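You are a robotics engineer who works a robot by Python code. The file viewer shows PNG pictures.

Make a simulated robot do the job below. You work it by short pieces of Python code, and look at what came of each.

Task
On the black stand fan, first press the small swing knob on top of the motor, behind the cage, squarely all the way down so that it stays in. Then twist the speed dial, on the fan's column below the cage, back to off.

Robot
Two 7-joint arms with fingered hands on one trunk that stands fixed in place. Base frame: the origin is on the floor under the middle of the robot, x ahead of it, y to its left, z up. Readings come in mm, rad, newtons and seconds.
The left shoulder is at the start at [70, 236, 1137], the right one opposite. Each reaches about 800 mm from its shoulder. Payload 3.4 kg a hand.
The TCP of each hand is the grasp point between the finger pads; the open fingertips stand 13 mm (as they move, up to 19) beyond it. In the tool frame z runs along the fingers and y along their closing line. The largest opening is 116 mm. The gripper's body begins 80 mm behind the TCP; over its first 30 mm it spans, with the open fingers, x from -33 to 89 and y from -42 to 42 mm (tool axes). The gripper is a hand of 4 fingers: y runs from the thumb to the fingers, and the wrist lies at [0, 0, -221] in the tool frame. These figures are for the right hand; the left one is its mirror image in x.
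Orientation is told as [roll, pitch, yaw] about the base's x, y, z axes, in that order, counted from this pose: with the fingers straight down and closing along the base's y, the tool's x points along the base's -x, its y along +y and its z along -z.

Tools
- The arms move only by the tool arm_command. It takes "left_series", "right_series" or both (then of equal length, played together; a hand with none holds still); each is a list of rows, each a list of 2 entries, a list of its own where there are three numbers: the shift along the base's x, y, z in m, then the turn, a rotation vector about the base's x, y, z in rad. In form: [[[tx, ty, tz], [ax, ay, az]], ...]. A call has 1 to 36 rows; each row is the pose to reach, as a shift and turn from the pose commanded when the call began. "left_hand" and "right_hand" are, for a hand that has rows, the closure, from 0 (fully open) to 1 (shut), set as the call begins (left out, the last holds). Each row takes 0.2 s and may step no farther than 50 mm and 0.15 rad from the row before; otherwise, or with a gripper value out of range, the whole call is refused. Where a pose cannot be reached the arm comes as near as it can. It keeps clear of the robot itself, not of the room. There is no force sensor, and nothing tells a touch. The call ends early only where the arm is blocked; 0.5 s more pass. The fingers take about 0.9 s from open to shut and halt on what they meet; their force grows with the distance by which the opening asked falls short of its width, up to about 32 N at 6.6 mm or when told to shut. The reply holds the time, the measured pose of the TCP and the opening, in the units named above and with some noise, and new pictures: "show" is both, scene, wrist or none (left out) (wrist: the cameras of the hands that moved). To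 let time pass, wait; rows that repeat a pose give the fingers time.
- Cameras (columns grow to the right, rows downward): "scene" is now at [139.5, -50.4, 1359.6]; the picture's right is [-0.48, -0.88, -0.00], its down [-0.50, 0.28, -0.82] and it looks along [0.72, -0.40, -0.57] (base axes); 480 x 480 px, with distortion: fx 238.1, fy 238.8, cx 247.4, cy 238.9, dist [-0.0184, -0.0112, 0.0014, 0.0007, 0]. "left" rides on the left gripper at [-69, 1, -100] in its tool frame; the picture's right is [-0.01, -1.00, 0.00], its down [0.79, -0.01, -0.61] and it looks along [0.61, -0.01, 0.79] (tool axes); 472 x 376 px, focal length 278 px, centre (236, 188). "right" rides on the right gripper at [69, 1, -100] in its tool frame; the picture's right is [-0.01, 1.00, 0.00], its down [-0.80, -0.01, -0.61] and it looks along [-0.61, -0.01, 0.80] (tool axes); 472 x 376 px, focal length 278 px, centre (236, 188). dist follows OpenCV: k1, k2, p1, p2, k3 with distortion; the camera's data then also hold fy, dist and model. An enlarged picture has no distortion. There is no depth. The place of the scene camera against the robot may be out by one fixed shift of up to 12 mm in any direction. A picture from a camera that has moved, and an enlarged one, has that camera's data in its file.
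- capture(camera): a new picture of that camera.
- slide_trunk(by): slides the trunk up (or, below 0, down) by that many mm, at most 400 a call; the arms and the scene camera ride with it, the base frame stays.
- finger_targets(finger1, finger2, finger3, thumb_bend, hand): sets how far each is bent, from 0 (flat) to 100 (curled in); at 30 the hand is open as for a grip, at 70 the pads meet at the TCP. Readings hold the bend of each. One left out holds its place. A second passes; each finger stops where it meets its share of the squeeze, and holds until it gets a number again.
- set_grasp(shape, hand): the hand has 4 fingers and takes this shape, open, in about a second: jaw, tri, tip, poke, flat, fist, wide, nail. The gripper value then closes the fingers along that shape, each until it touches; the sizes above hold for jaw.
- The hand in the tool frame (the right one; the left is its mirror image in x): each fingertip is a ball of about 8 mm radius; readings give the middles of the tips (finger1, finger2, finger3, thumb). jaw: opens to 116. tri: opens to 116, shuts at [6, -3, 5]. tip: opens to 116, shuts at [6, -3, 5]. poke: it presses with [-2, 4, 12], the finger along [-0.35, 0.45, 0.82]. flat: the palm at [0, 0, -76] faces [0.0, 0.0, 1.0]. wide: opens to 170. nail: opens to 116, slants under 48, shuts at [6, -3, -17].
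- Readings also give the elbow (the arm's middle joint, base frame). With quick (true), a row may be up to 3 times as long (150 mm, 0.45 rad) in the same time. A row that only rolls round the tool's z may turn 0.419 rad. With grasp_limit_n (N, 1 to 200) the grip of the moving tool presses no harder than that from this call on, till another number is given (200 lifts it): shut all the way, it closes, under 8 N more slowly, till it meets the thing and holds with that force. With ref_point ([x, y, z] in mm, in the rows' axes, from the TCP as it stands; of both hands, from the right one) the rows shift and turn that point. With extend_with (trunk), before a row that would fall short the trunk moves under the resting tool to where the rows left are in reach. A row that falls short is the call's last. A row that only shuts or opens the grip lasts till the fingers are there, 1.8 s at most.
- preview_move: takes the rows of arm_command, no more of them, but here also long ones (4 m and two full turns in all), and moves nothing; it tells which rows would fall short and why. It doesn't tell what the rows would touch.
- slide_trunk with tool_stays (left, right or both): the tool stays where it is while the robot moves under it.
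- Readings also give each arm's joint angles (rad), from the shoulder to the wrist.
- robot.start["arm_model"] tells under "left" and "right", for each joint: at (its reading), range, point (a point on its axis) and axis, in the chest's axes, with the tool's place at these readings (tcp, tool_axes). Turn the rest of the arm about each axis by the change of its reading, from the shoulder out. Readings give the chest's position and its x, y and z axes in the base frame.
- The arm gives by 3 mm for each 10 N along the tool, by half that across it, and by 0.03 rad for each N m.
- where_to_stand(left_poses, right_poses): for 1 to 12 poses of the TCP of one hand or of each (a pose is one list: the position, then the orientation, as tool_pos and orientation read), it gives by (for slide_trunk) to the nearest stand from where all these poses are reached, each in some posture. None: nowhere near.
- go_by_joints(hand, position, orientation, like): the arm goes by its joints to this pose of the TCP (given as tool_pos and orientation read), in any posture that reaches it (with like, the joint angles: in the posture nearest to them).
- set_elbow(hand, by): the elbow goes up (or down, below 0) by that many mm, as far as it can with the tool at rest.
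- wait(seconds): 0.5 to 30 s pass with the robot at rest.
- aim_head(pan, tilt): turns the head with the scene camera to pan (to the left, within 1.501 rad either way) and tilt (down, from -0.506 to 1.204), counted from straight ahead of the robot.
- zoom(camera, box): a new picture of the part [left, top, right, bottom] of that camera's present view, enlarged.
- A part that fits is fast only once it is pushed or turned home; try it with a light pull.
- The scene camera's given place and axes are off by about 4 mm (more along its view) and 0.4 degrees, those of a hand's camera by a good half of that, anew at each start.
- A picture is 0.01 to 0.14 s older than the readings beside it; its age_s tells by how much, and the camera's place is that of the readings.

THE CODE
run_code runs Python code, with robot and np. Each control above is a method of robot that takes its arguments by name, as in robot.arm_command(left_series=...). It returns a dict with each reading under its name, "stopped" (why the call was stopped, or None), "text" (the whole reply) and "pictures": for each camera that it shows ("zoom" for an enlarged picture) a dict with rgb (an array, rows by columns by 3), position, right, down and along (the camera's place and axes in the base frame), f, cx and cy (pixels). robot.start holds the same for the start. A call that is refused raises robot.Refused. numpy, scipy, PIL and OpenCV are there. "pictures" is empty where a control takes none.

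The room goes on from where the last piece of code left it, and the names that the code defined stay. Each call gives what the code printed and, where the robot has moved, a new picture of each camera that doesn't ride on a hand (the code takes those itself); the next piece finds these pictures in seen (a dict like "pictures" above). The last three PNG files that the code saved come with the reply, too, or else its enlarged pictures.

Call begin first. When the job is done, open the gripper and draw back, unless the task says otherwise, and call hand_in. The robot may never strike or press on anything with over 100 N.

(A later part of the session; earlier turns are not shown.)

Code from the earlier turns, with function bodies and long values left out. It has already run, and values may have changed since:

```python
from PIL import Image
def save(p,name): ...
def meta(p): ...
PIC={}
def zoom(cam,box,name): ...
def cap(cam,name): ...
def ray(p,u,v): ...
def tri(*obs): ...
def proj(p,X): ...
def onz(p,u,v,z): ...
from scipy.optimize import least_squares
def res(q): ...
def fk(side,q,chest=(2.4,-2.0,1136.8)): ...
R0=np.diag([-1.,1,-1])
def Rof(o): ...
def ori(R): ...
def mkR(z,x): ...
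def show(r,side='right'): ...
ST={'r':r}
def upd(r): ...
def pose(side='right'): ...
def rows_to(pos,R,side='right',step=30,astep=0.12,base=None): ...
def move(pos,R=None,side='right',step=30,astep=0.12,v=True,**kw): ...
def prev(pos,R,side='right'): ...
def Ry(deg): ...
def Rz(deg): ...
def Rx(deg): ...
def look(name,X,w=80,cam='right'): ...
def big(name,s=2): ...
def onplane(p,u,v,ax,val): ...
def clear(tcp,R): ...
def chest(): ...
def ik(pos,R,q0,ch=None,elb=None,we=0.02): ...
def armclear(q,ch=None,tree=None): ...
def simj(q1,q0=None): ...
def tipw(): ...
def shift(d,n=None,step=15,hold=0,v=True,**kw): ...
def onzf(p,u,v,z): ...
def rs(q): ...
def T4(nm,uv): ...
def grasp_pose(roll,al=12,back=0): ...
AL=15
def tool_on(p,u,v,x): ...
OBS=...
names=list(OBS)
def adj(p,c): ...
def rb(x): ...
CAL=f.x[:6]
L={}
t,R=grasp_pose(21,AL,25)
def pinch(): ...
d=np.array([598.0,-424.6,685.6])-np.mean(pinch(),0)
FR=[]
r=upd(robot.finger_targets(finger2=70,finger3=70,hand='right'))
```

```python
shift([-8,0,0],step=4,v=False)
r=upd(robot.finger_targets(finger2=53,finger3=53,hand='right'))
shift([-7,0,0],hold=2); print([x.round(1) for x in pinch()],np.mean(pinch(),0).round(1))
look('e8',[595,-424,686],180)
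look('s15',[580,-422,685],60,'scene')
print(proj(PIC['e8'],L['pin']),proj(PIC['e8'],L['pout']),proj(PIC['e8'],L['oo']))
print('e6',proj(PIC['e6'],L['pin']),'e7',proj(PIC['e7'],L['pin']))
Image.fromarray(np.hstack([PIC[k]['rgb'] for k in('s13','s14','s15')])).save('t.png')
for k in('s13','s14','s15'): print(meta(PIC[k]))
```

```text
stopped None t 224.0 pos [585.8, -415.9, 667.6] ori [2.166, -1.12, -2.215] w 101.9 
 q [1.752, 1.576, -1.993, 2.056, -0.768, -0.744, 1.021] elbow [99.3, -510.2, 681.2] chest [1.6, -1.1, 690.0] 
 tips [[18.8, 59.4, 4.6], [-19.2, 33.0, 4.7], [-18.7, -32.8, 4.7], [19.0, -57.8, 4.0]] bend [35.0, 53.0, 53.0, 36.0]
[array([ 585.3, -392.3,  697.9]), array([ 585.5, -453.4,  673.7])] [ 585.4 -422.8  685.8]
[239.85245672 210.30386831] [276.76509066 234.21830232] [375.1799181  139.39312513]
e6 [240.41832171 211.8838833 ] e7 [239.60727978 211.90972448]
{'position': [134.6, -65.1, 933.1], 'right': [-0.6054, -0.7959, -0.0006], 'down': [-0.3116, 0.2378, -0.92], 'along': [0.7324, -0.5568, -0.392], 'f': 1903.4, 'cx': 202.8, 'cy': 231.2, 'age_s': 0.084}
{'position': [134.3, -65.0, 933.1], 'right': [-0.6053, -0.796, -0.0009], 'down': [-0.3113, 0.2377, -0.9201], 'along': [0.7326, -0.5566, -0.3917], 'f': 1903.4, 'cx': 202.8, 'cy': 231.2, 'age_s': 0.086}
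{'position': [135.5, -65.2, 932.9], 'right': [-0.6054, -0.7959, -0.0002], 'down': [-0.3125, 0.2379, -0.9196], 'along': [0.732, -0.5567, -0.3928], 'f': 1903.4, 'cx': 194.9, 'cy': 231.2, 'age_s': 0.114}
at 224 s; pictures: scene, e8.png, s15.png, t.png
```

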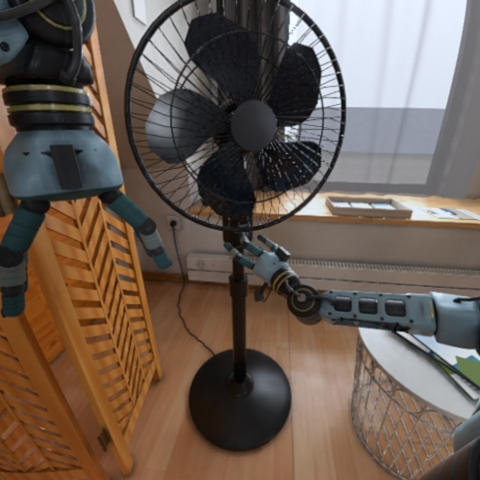

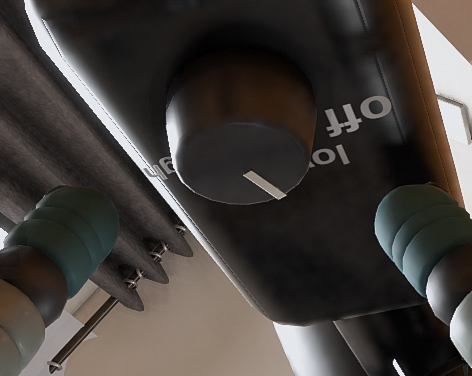

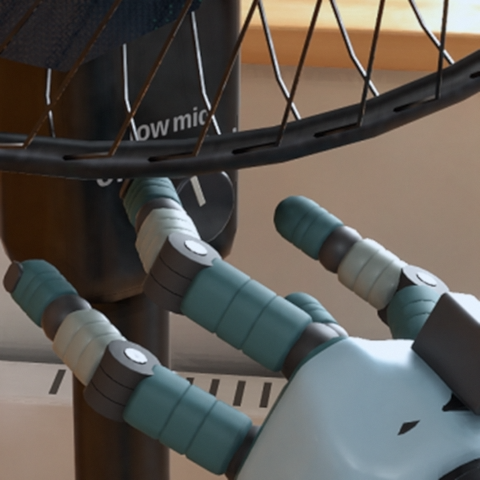

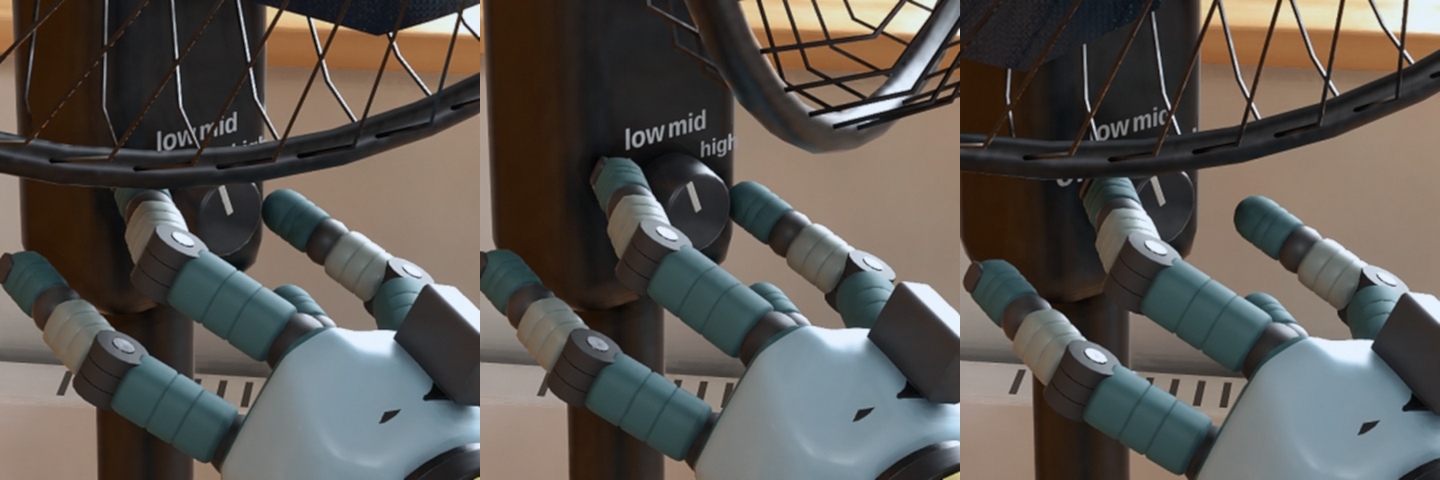

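```python
TW8=pinch()
print('tips pred',[proj(PIC['e8'],x).round() for x in TW8],[proj(adj(PIC['e8'],CAL),x).round() for x in TW8])
shift([-45,0,-3]); upd(robot.finger_targets(finger2=45,finger3=45,hand='right'))
shift([-45,0,0]); upd(robot.wait(seconds=0.5)); look('f1',[602,-424,684],110)
shift([45,30,-35]); upd(robot.wait(seconds=0.5)); look('f2',[602,-424,684],120)
shift([0,-55,5]); upd(robot.wait(seconds=0.5)); look('f3',[602,-424,684],120)
```

```text
tips pred [array([417., 227.]), array([ 68., 227.])] [array([418., 232.]), array([ 81., 231.])]
stopped None t 228.2 pos [542.8, -417.1, 664.7] ori [2.168, -1.121, -2.214] w 101.9 
 q [1.721, 1.74, -1.979, 2.206, -0.817, -0.73, 1.002] elbow [52.9, -508.8, 678.2] chest [1.5, -1.1, 690.0] 
 tips [[18.8, 59.4, 4.6], [-19.2, 33.0, 4.7], [-18.7, -32.8, 4.7], [19.0, -57.8, 4.0]] bend [35.0, 53.0, 53.0, 36.0]
stopped None t 230.2 pos [498.3, -416.6, 662.6] ori [2.166, -1.121, -2.213] w 101.9 
 q [1.703, 1.923, -1.974, 2.354, -0.867, -0.686, 0.99] elbow [3.1, -502.4, 668.0] chest [1.8, -1.6, 687.3] 
 tips [[18.8, 59.4, 4.6], [-18.9, 44.3, 5.2], [-19.3, -44.1, 5.0], [19.0, -57.8, 4.0]] bend [35.0, 45.0, 45.0, 36.0]
stopped None t 232.3 pos [540.6, -387.4, 629.8] ori [2.171, -1.119, -2.22] w 101.9 
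 q [1.667, 1.646, -2.063, 2.227, -0.88, -0.901, 1.023] elbow [76.7, -513.1, 675.9] chest [2.0, -1.6, 687.3] 
 tips [[18.8, 59.4, 4.6], [-18.9, 44.3, 5.2], [-19.3, -44.1, 5.0], [19.0, -57.8, 4.0]] bend [35.0, 45.0, 45.0, 36.0]
stopped None t 234.2 pos [541.1, -443.2, 633.6] ori [2.167, -1.121, -2.215] w 101.9 
 q [1.662, 1.745, -2.012, 2.117, -1.005, -0.731, 1.192] elbow [50.0, -513.2, 675.3] chest [1.8, -1.7, 687.3] 
 tips [[18.8, 59.4, 4.6], [-18.9, 44.3, 5.2], [-19.3, -44.1, 5.0], [19.0, -57.8, 4.0]] bend [35.0, 45.0, 45.0, 36.0]
at 235 s; pictures: scene, f1.png, f2.png, f3.png
```

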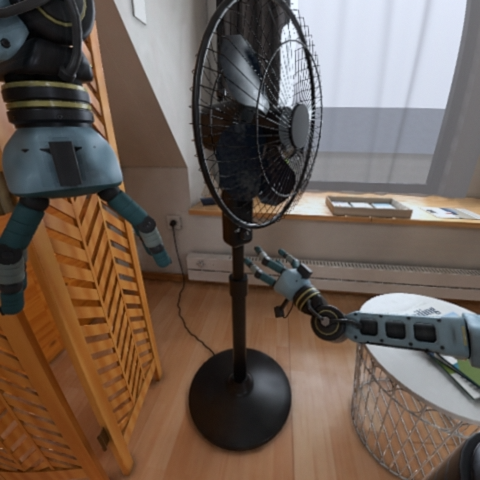

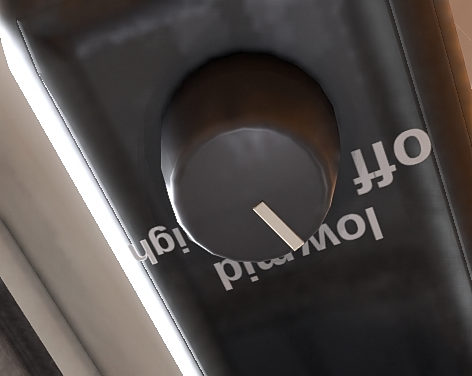

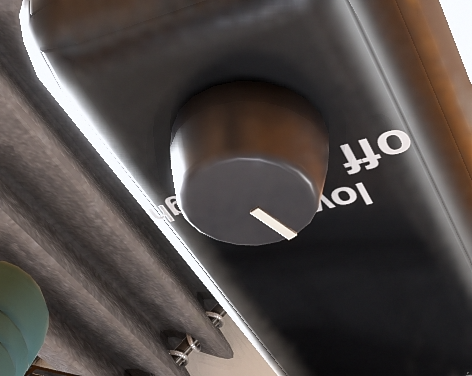

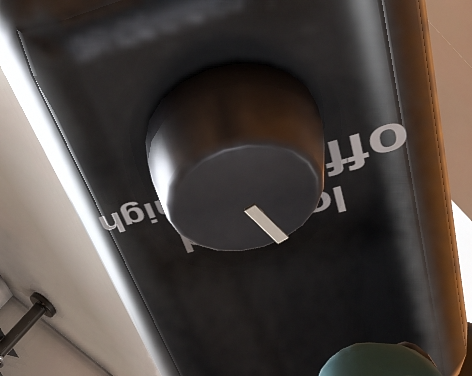

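```python
OBS['pin'].update(e5=(236,215)); OBS['pout'].update(e5=(271,239)); OBS['oo'].update(e5=(362,152))
OB2={'pin':{'e8':(247,173),'f1':(258,205),'f2':(254,210),'f3':(250,208)},
'pout':{'e8':(283,197),'f1':(300,248),'f2':(293,238),'f3':(282,241)},
'oo':{'e8':(374,107),'f1':(411,147),'f2':(394,142),'f3':(388,138)},
'gl':{'f1':(161,241),'f3':(131,212)}}
ALL=[OBS[n] for n in names]+list(OB2.values())
def rb(x):
    c=x[:6]; o=list(c[:3]/2.5)+list(c[3:]/0.004)
    for i,ob in enumerate(ALL):
        X=x[6+3*i:9+3*i]
        for k,uv in ob.items():
            p=adj(PIC[k],c); o+=list((proj(p,X)-uv)*((X-p['position'])@p['along'])/p['f']/(2.5 if k[0]=='d' else 1.2))
    p=adj(PIC['e8'],c)
    for X,uv in zip(TW8,[(417,226),(77,228)]): o+=list((proj(p,X)-uv)*0.188/0.6)
    return o
x0=np.r_[np.zeros(6),np.concatenate([tri(*[(PIC[k],*uv) for k,uv in ob.items()])[0] for ob in ALL])]
print(x0[6:].reshape(-1,3))
f=least_squares(rb,x0); CAL=f.x[:6]; print(CAL.round(4)); XX=f.x[6:].reshape(-1,3); print(XX.round(1))
xf=XX[5:7,0].mean()
for k,c in [('e8',(240,162)),('f1',(249,195)),('f2',(246,202)),('f3',(243,198))]: print(k,onplane(adj(PIC[k],CAL),*c,0,xf))
```

```text
[[ 584.9 -422.7  681.5]
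 [ 585.2 -419.   691.8]
 [ 602.4 -397.2  691.7]
 [ 603.  -411.5  703.5]
 [ 603.3 -446.3  693.3]
 [ 598.5 -421.9  686.2]
 [ 599.2 -418.3  697.3]
 [ 616.8 -396.2  696.6]
 [ 618.2 -446.5  698. ]]
[-4.5000e-01 -5.4700e-01 -4.2409e+00 -2.8000e-03 -2.5000e-03 -2.2000e-03]
[[ 586.9 -423.7  682.9]
 [ 587.  -419.9  693.3]
 [ 605.  -397.7  693.4]
 [ 605.4 -412.2  705.6]
 [ 605.8 -447.5  695.2]
 [ 596.2 -421.6  682.9]
 [ 596.8 -418.   694. ]
 [ 614.5 -396.   693.2]
 [ 615.6 -446.3  694.5]]
e8 [ 596.5 -421.8  679.4]
f1 [ 596.5 -422.   680.2]
f2 [ 596.5 -422.1  681.8]
f3 [ 596.5 -423.   680.2]
at 235 s; pictures: none, as the robot has not moved
```

```python
DC=np.array([600.5,-422.2,680.7])
t,R=grasp_pose(21,AL,55); move(t,R,v=False)
upd(robot.finger_targets(finger2=57,finger3=57,hand='right'))
t,R=grasp_pose(21,AL,16); move(t,R,step=12); print('pinch',np.mean(pinch(),0).round(1))
shift(DC-[5,0,0]-np.mean(pinch(),0),step=5,hold=1,v=False); print('pinch',np.mean(pinch(),0).round(1))
shift(DC-np.mean(pinch(),0),step=3,hold=1); print('pinch',np.mean(pinch(),0).round(1))
look('g1',[602,-422,683],160); pa=adj(PIC['g1'],CAL)
print(proj(pa,XX[5]),proj(pa,XX[6]),[proj(pa,x).round() for x in pinch()], proj(pa,DC))
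look('s16',[590,-422,685],60,'scene')
```

```text
stopped None t 239.9 pos [586.4, -412.7, 663.4] ori [2.166, -1.127, -2.214] w 101.9 
 q [1.672, 1.569, -1.922, 2.059, -0.766, -0.749, 1.012] elbow [100.0, -507.3, 680.9] chest [2.0, -1.6, 687.3] 
 tips [[18.8, 59.4, 4.6], [-18.8, 28.9, 5.1], [-19.2, -28.8, 4.6], [19.0, -57.8, 4.0]] bend [35.0, 56.0, 56.0, 36.0]
pinch [ 586.2 -419.6  681.7]
pinch [ 595.7 -424.4  679.4]
stopped None t 241.5 pos [599.8, -415.0, 663.0] ori [2.167, -1.129, -2.21] w 101.9 
 q [1.667, 1.522, -1.913, 2.002, -0.764, -0.744, 1.03] elbow [110.3, -509.3, 682.8] chest [2.1, -1.6, 687.3] 
 tips [[18.8, 59.4, 4.6], [-18.8, 28.9, 5.1], [-19.2, -28.8, 4.6], [19.0, -57.8, 4.0]] bend [35.0, 56.0, 56.0, 36.0]
pinch [ 599.6 -421.9  681.4]
[244.12632086 216.8112843 ] [284.60315933 241.19608296] [array([407., 193.]), array([ 73., 198.])] [236.279779   189.97386169]
at 242 s; pictures: scene, g1.png, s16.png
```

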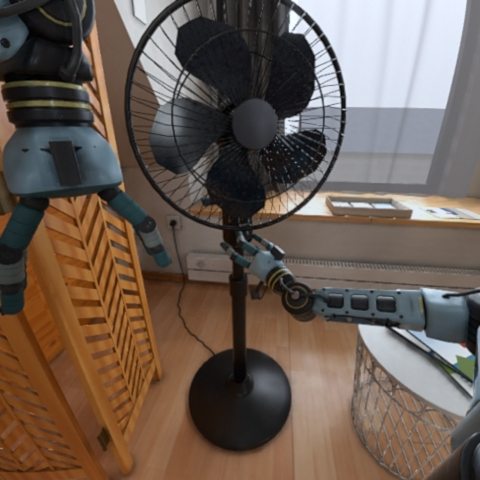

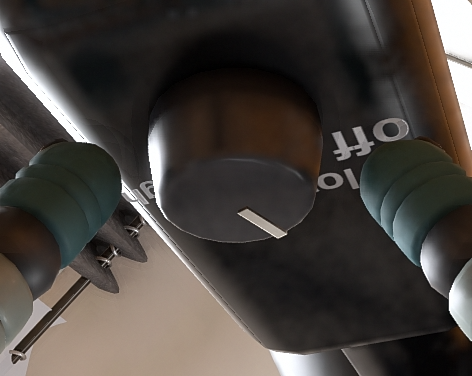

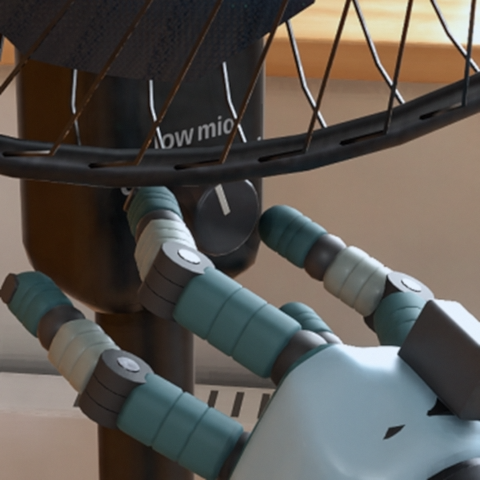

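```python
shift([2.0,0,-0.3],hold=1,v=False); print('pinch',np.mean(pinch(),0).round(1))
r=upd(robot.finger_targets(finger2=65,finger3=65,hand='right')); show(r); print([x.round(1) for x in pinch()],np.mean(pinch(),0).round(1))
look('g2',[602,-422,683],160); pa=adj(PIC['g2'],CAL)
print(proj(pa,XX[5]),proj(pa,XX[6]),[proj(pa,x).round() for x in pinch()])
look('s17',[590,-422,685],60,'scene')
```

```text
pinch [ 601.3 -422.2  680.6]
stopped None t 245.3 pos [601.4, -415.7, 661.7] ori [2.167, -1.128, -2.213] w 101.9 
 q [1.665, 1.517, -1.913, 1.995, -0.766, -0.745, 1.035] elbow [112.8, -508.9, 682.6] chest [1.9, -1.6, 687.3] 
 tips [[18.8, 59.4, 4.6], [-18.7, 20.9, 6.0], [-18.3, -19.8, 5.8], [19.0, -57.8, 4.0]] bend [35.0, 62.0, 62.0, 36.0]
[array([ 602.4, -403.1,  687.5]), array([ 602.3, -441. ,  672.6])] [ 602.4 -422.1  680. ]
[245.08972395 215.46905098] [285.18524783 239.26884472] [array([354., 178.]), array([119., 177.])]
at 246 s; pictures: scene, g2.png, s17.png
```

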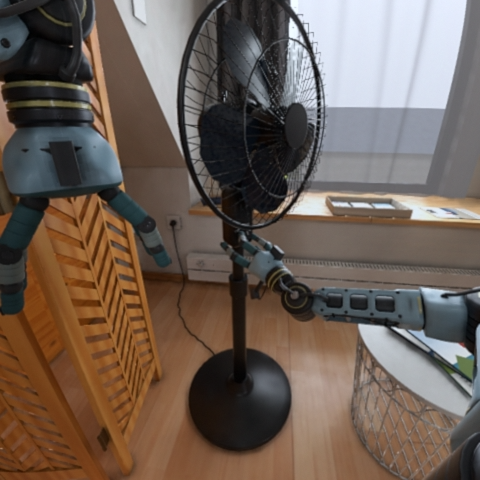

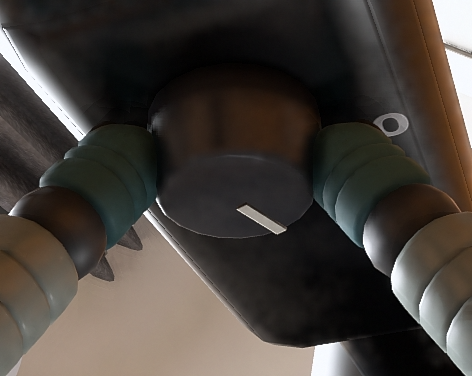

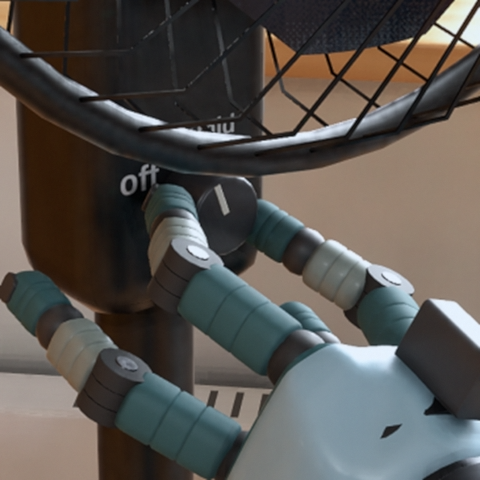

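```python
ax=np.array([602.4,-422.2,680.3]); ref=(ax-pose()[0]).tolist(); print(ref)
rows=[[[0,0,0],[-np.radians(42)*(i+1)/10,0,0]] for i in range(10)]
try: print(robot.preview_move(right_series=rows,ref_point=ref)['text'])
except Exception as e: print('prev',e)
r=upd(robot.wait(seconds=0.5)); now=r['clock']
k=np.ceil((now+0.6+2.4-213.9)/7.565); ts=213.9+7.565*k-2.4
r=upd(robot.wait(seconds=float(ts-now))); print('start',r['clock'],ts)
r=upd(robot.arm_command(right_series=rows,ref_point=ref)); show(r); print([x.round(1) for x in pinch()],np.mean(pinch(),0).round(1))
look('g3',[602,-422,683],160)
look('s18',[590,-422,685],60,'scene')
```

```text
[1.0, -6.5, 18.59999999999991]
every row is in reach
right fingertips at the last pose, as now bent (base frame): [[612.0, -380.0, 627.0], [603.0, -403.0, 675.0], [603.0, -440.0, 690.0], [611.0, -489.0, 669.0]]
start 249.4 249.32500000000002
stopped None t 251.7 pos [601.0, -430.2, 662.3] ori [-2.158, -1.127, 2.205] w 101.9 
 q [1.632, 1.58, -1.866, 1.876, -1.213, -0.51, 0.757] elbow [96.7, -509.4, 680.4] chest [2.0, -2.1, 687.3] 
 tips [[18.8, 59.4, 4.6], [-18.6, 18.4, 6.2], [-18.3, -19.8, 5.8], [19.0, -57.8, 4.0]] bend [35.0, 62.0, 61.0, 36.0]
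[array([ 602.3, -406. ,  674. ]), array([ 601.9, -441.8,  687.3])] [ 602.1 -423.9  680.6]
at 252 s; pictures: scene, g3.png, s18.png
```

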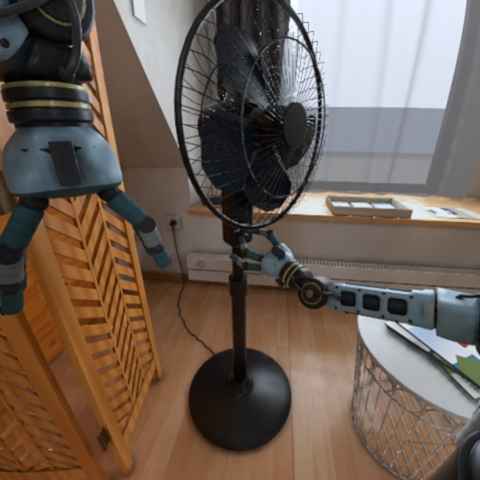

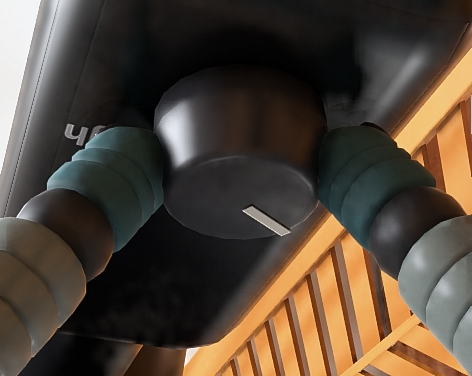

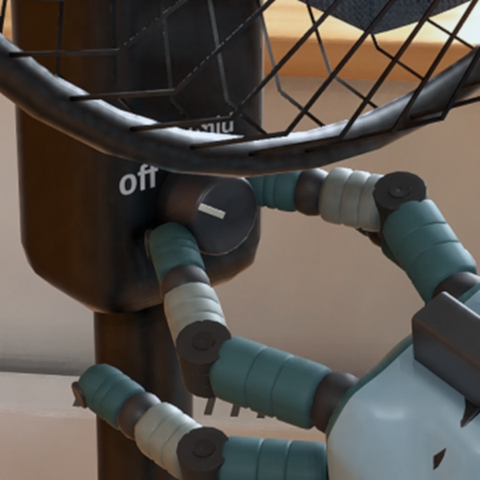

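```python
def pang(p,a,b):
    p=adj(p,CAL); A=onplane(p,*a,0,596.5);B=onplane(p,*b,0,596.5); return np.degrees(np.arctan2(B[1]-A[1],B[2]-A[2])).round(1)
print('before',pang(PIC['g2'],(242,207),(282,232)),'after',pang(PIC['g3'],(247,207),(286,234)))
r=upd(robot.finger_targets(finger2=55,finger3=55,hand='right')); show(r)
shift([-25,0,-2],step=8,v=False)
shift([-70,0,-10],step=20)
look('h1',[602,-422,685],130)
ims=[]
for i in range(4):
    upd(robot.wait(seconds=1.3)); ims.append(robot.capture(camera='scene')['pictures']['scene']['rgb'][0:300,110:370])
Image.fromarray(np.hstack(ims)).save('t.png')
```

```text
before 19.9 after 59.5
stopped None t 254.9 pos [602.7, -428.2, 662.8] ori [-2.151, -1.125, 2.196] w 101.9 
 q [1.632, 1.578, -1.864, 1.876, -1.208, -0.506, 0.752] elbow [94.2, -509.0, 680.0] chest [2.0, -1.7, 687.3] 
 tips [[18.8, 59.4, 4.6], [-18.7, 30.2, 4.5], [-18.4, -31.6, 4.6], [19.0, -57.8, 4.0]] bend [35.0, 55.0, 54.0, 36.0]
stopped None t 257.4 pos [507.6, -428.7, 651.5] ori [-2.148, -1.126, 2.195] w 101.9 
 q [1.557, 1.916, -1.857, 2.18, -1.363, -0.522, 0.81] elbow [2.7, -502.6, 680.0] chest [1.7, -1.7, 687.3] 
 tips [[18.8, 59.4, 4.6], [-18.7, 30.2, 4.5], [-18.8, -30.1, 5.1], [19.0, -57.8, 4.0]] bend [35.0, 55.0, 55.0, 36.0]
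at 263 s; pictures: scene, h1.png, t.png
```

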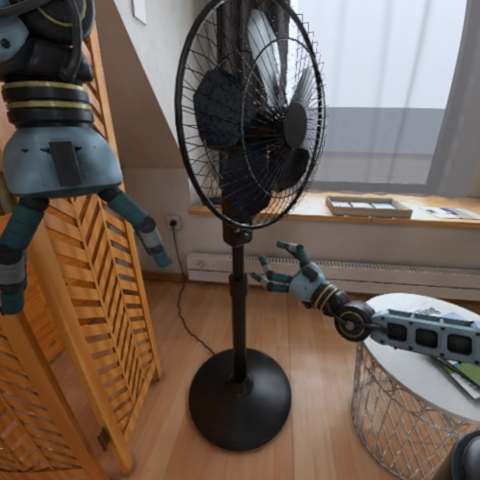

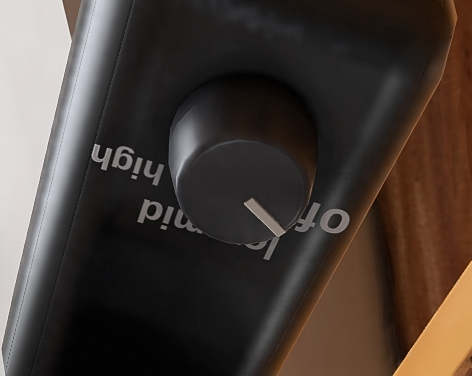

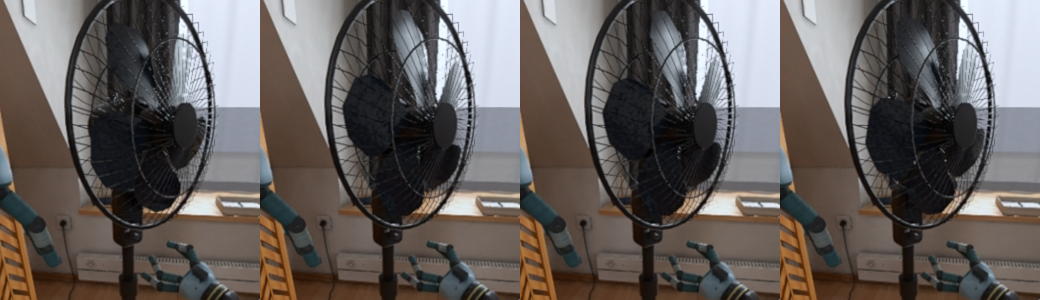

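```python
print('angle',pang(PIC['h1'],(247,202),(282,234)))
p,R=pose()
move([430,-520,630],Rx(0)@mkR([1,0.15,0],[0,0,-1]),v=False)
move([330,-540,660],Rz(10)@Ry(-45)@R0)
show(upd(robot.set_grasp(shape='jaw',hand='right')))
upd(robot.wait(seconds=15))
look('h2',[602,-422,685],80)
ims=[]
for i in range(3):
    upd(robot.wait(seconds=1.3)); ims.append(robot.capture(camera='scene')['pictures']['scene']['rgb'][0:300,110:370])
Image.fromarray(np.hstack(ims)).save('t.png')
```

```text
angle 62.0
stopped None t 267.8 pos [372.6, -530.5, 645.9] ori [-0.011, -1.125, 0.177] w 101.9 
 q [0.712, 2.562, -1.19, 2.059, -2.723, -0.593, 3.002] elbow [-62.7, -409.9, 856.3] chest [1.5, -1.7, 687.7] 
 tips [[18.8, 59.4, 4.6], [-18.7, 30.2, 4.5], [-19.0, -28.6, 4.9], [19.0, -57.8, 4.0]] bend [35.0, 55.0, 55.0, 36.0]
stopped None t 268.7 pos [372.6, -530.5, 646.2] ori [-0.009, -1.127, 0.177] w 116.0 
 q [0.712, 2.562, -1.19, 2.058, -2.721, -0.595, 3.0] elbow [-62.7, -409.9, 856.3] chest [1.4, -1.7, 687.7] 
 tips [[18.6, 65.3, 4.3], [-19.1, 65.2, 4.7], [-18.7, -66.3, 4.5], [18.9, -65.7, 4.2]] bend [30.0, 30.0, 30.0, 29.0]
at 288 s; pictures: scene, h2.png, t.png
```

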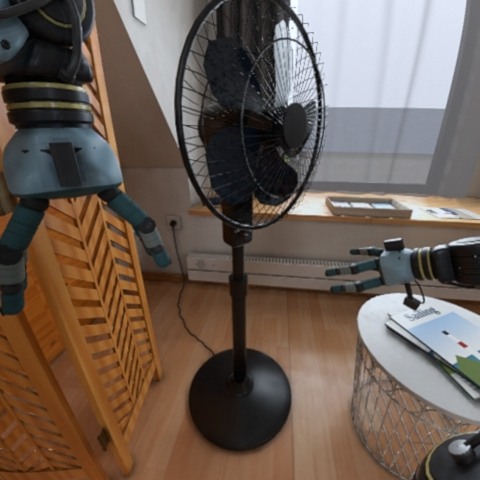

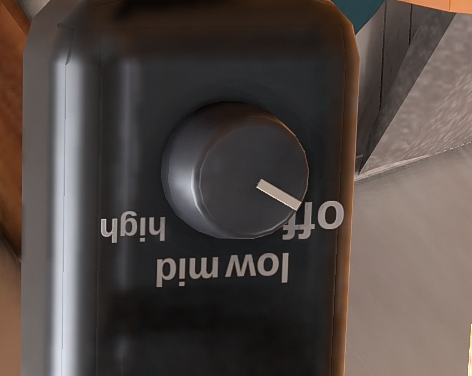

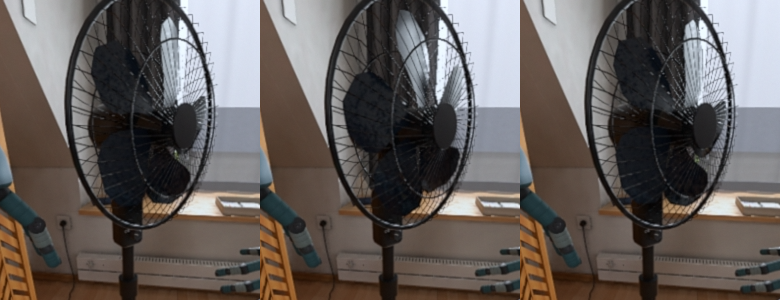

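```python
print('angle',pang(PIC['h2'],(259,184),(297,205)))
shift([-30,-20,0],v=False); show(ST['r'])
upd(robot.slide_trunk(by=300)); r=upd(robot.slide_trunk(by=float(1136.8-ST['r']['chest position'][2]))); show(r)
upd(robot.aim_head(pan=-0.504,tilt=0.602))
z=zoom('scene',[235,165,315,245],'s20')
Image.fromarray(np.hstack([PIC['s3']['rgb'],z['rgb']])).save('t.png')
ims=[]
for i in range(4):
    r=upd(robot.wait(seconds=0.5)); ims.append(robot.zoom(camera='scene',box=[210,160,370,320])['pictures']['zoom']['rgb'][::2,::2])
print(r['clock'])
Image.fromarray(np.hstack(ims)).save('t2.png')
```

```text
angle 61.5
stopped None t 290.5 pos [363.7, -538.7, 645.2] ori [-0.011, -1.127, 0.177] w 115.9 
 q [0.738, 2.564, -1.222, 2.039, -2.752, -0.623, 3.009] elbow [-66.6, -409.3, 851.9] chest [1.4, -1.7, 687.6] 
 tips [[18.6, 65.3, 4.3], [-19.1, 65.2, 4.7], [-18.7, -66.3, 4.5], [18.9, -65.7, 4.2]] bend [30.0, 30.0, 30.0, 28.0]
stopped None t 297.1 pos [365.2, -539.8, 1094.4] ori [-0.009, -1.127, 0.177] w 115.9 
 q [0.738, 2.566, -1.222, 2.039, -2.756, -0.623, 3.012] elbow [-66.8, -408.4, 1302.4] chest [1.8, -3.2, 1135.7] 
 tips [[18.6, 65.3, 4.3], [-19.1, 65.2, 4.7], [-18.7, -66.3, 4.5], [18.9, -65.7, 4.2]] bend [30.0, 30.0, 30.0, 28.0]
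300.2
at 300 s; pictures: scene, s20.png, t.png, t2.png
```

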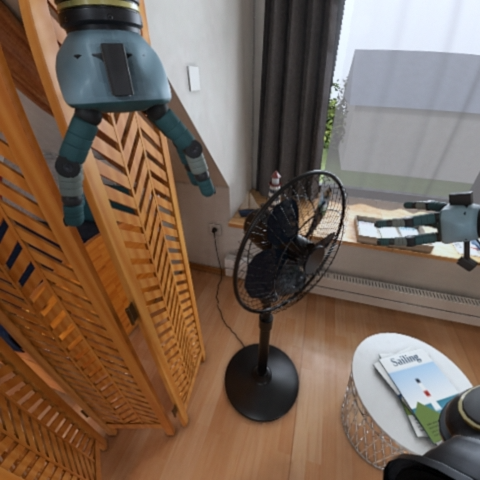

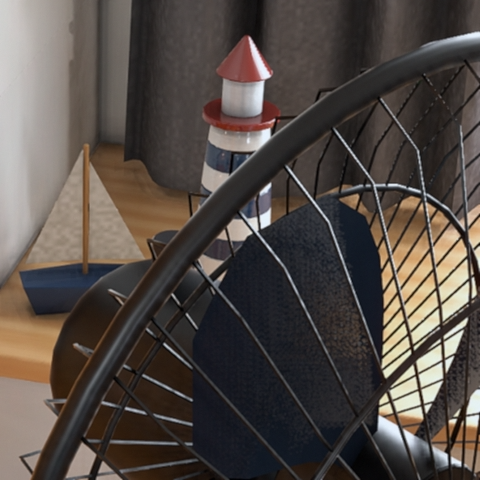

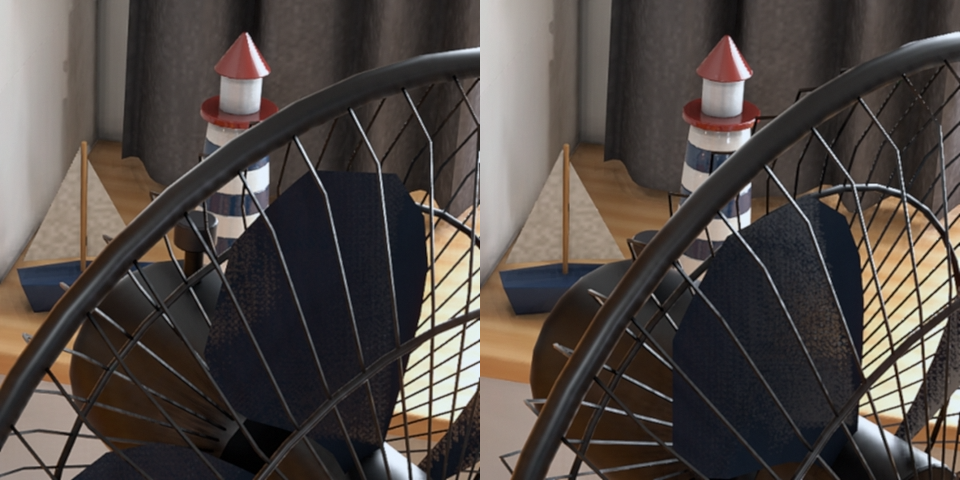

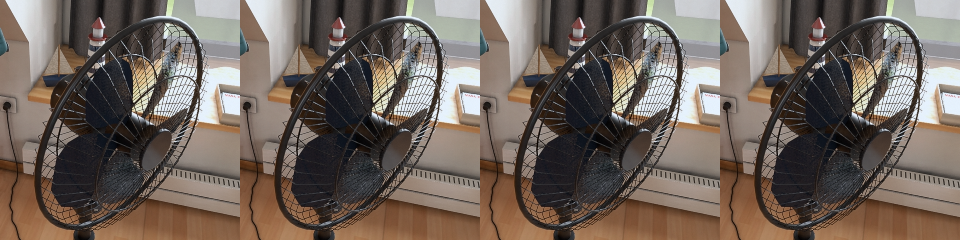

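```python
upd(robot.slide_trunk(by=141)); upd(robot.aim_head(pan=-0.602,tilt=0.602))
z=zoom('scene',[180,170,340,330],'s21')
a=zoom('scene',[215,215,275,275],'s22')
c=lambda p:np.array(Image.fromarray(p['rgb'][160:300,120:260]).resize((560,560),Image.LANCZOS))
Image.fromarray(np.hstack([c(PIC['s4']),c(z)])).save('t.png'); print(meta(PIC['s4']),meta(z))
```

```text
{'position': [134.8, -58.9, 1499.5], 'right': [-0.5664, -0.8241, -0.0004], 'down': [-0.468, 0.322, -0.823], 'along': [0.6783, -0.466, -0.5681], 'f': 710.8, 'cx': 202.1, 'cy': 207.0, 'age_s': 0.102} {'position': [133.7, -59.3, 1500.6], 'right': [-0.5671, -0.8236, -0.0009], 'down': [-0.4669, 0.3224, -0.8234], 'along': [0.6785, -0.4666, -0.5674], 'f': 710.8, 'cx': 202.1, 'cy': 207.0, 'age_s': 0.101}
at 304 s; pictures: scene, s21.png, s22.png, t.png
```

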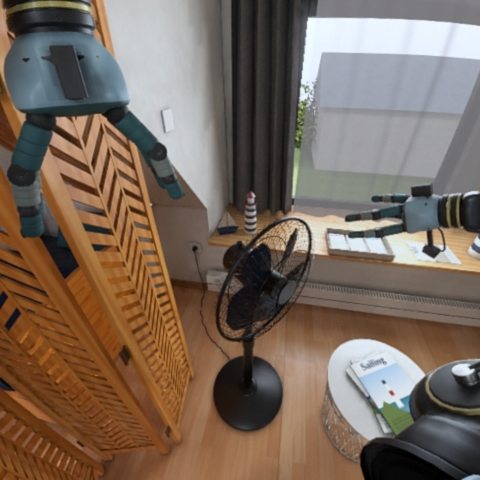

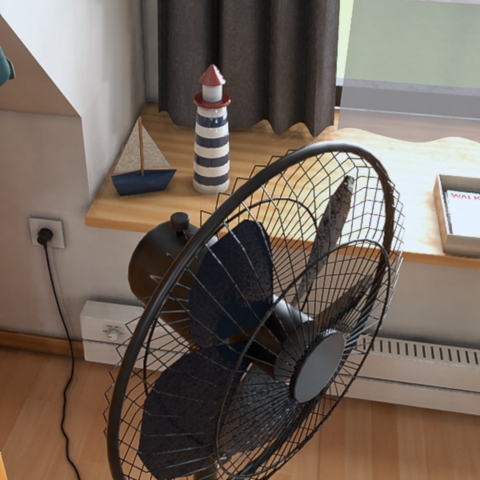

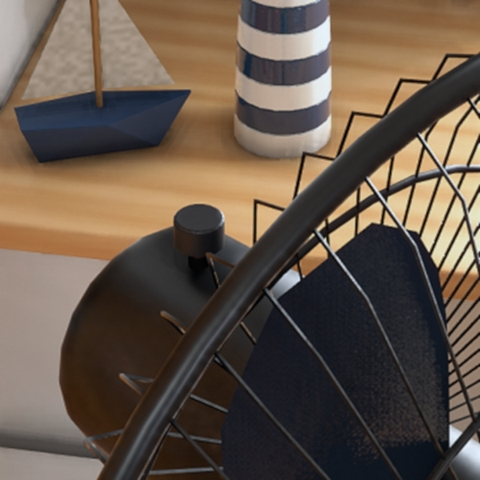

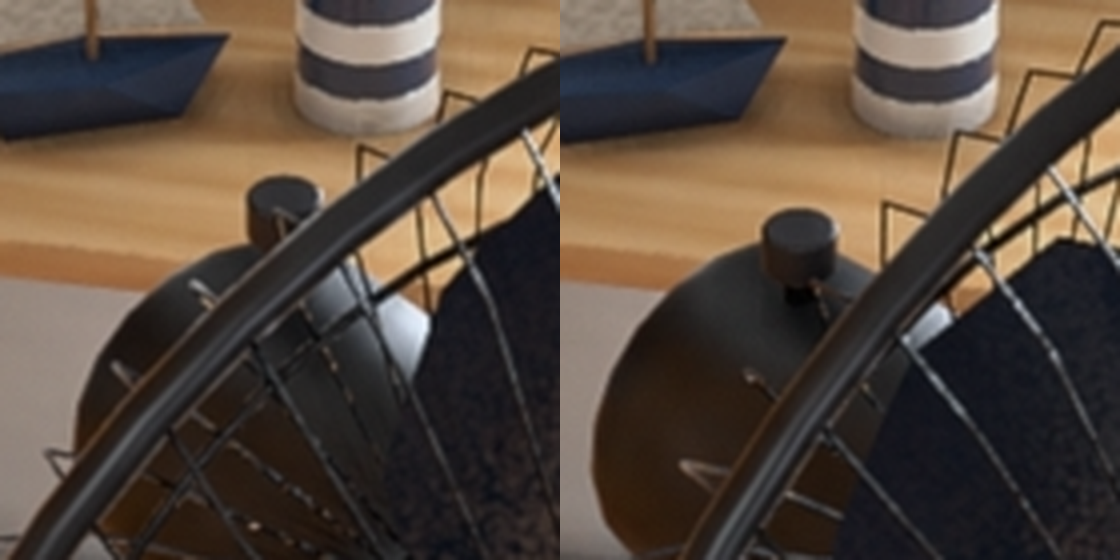

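Request:
hand_in()

```text
Handed in.
```

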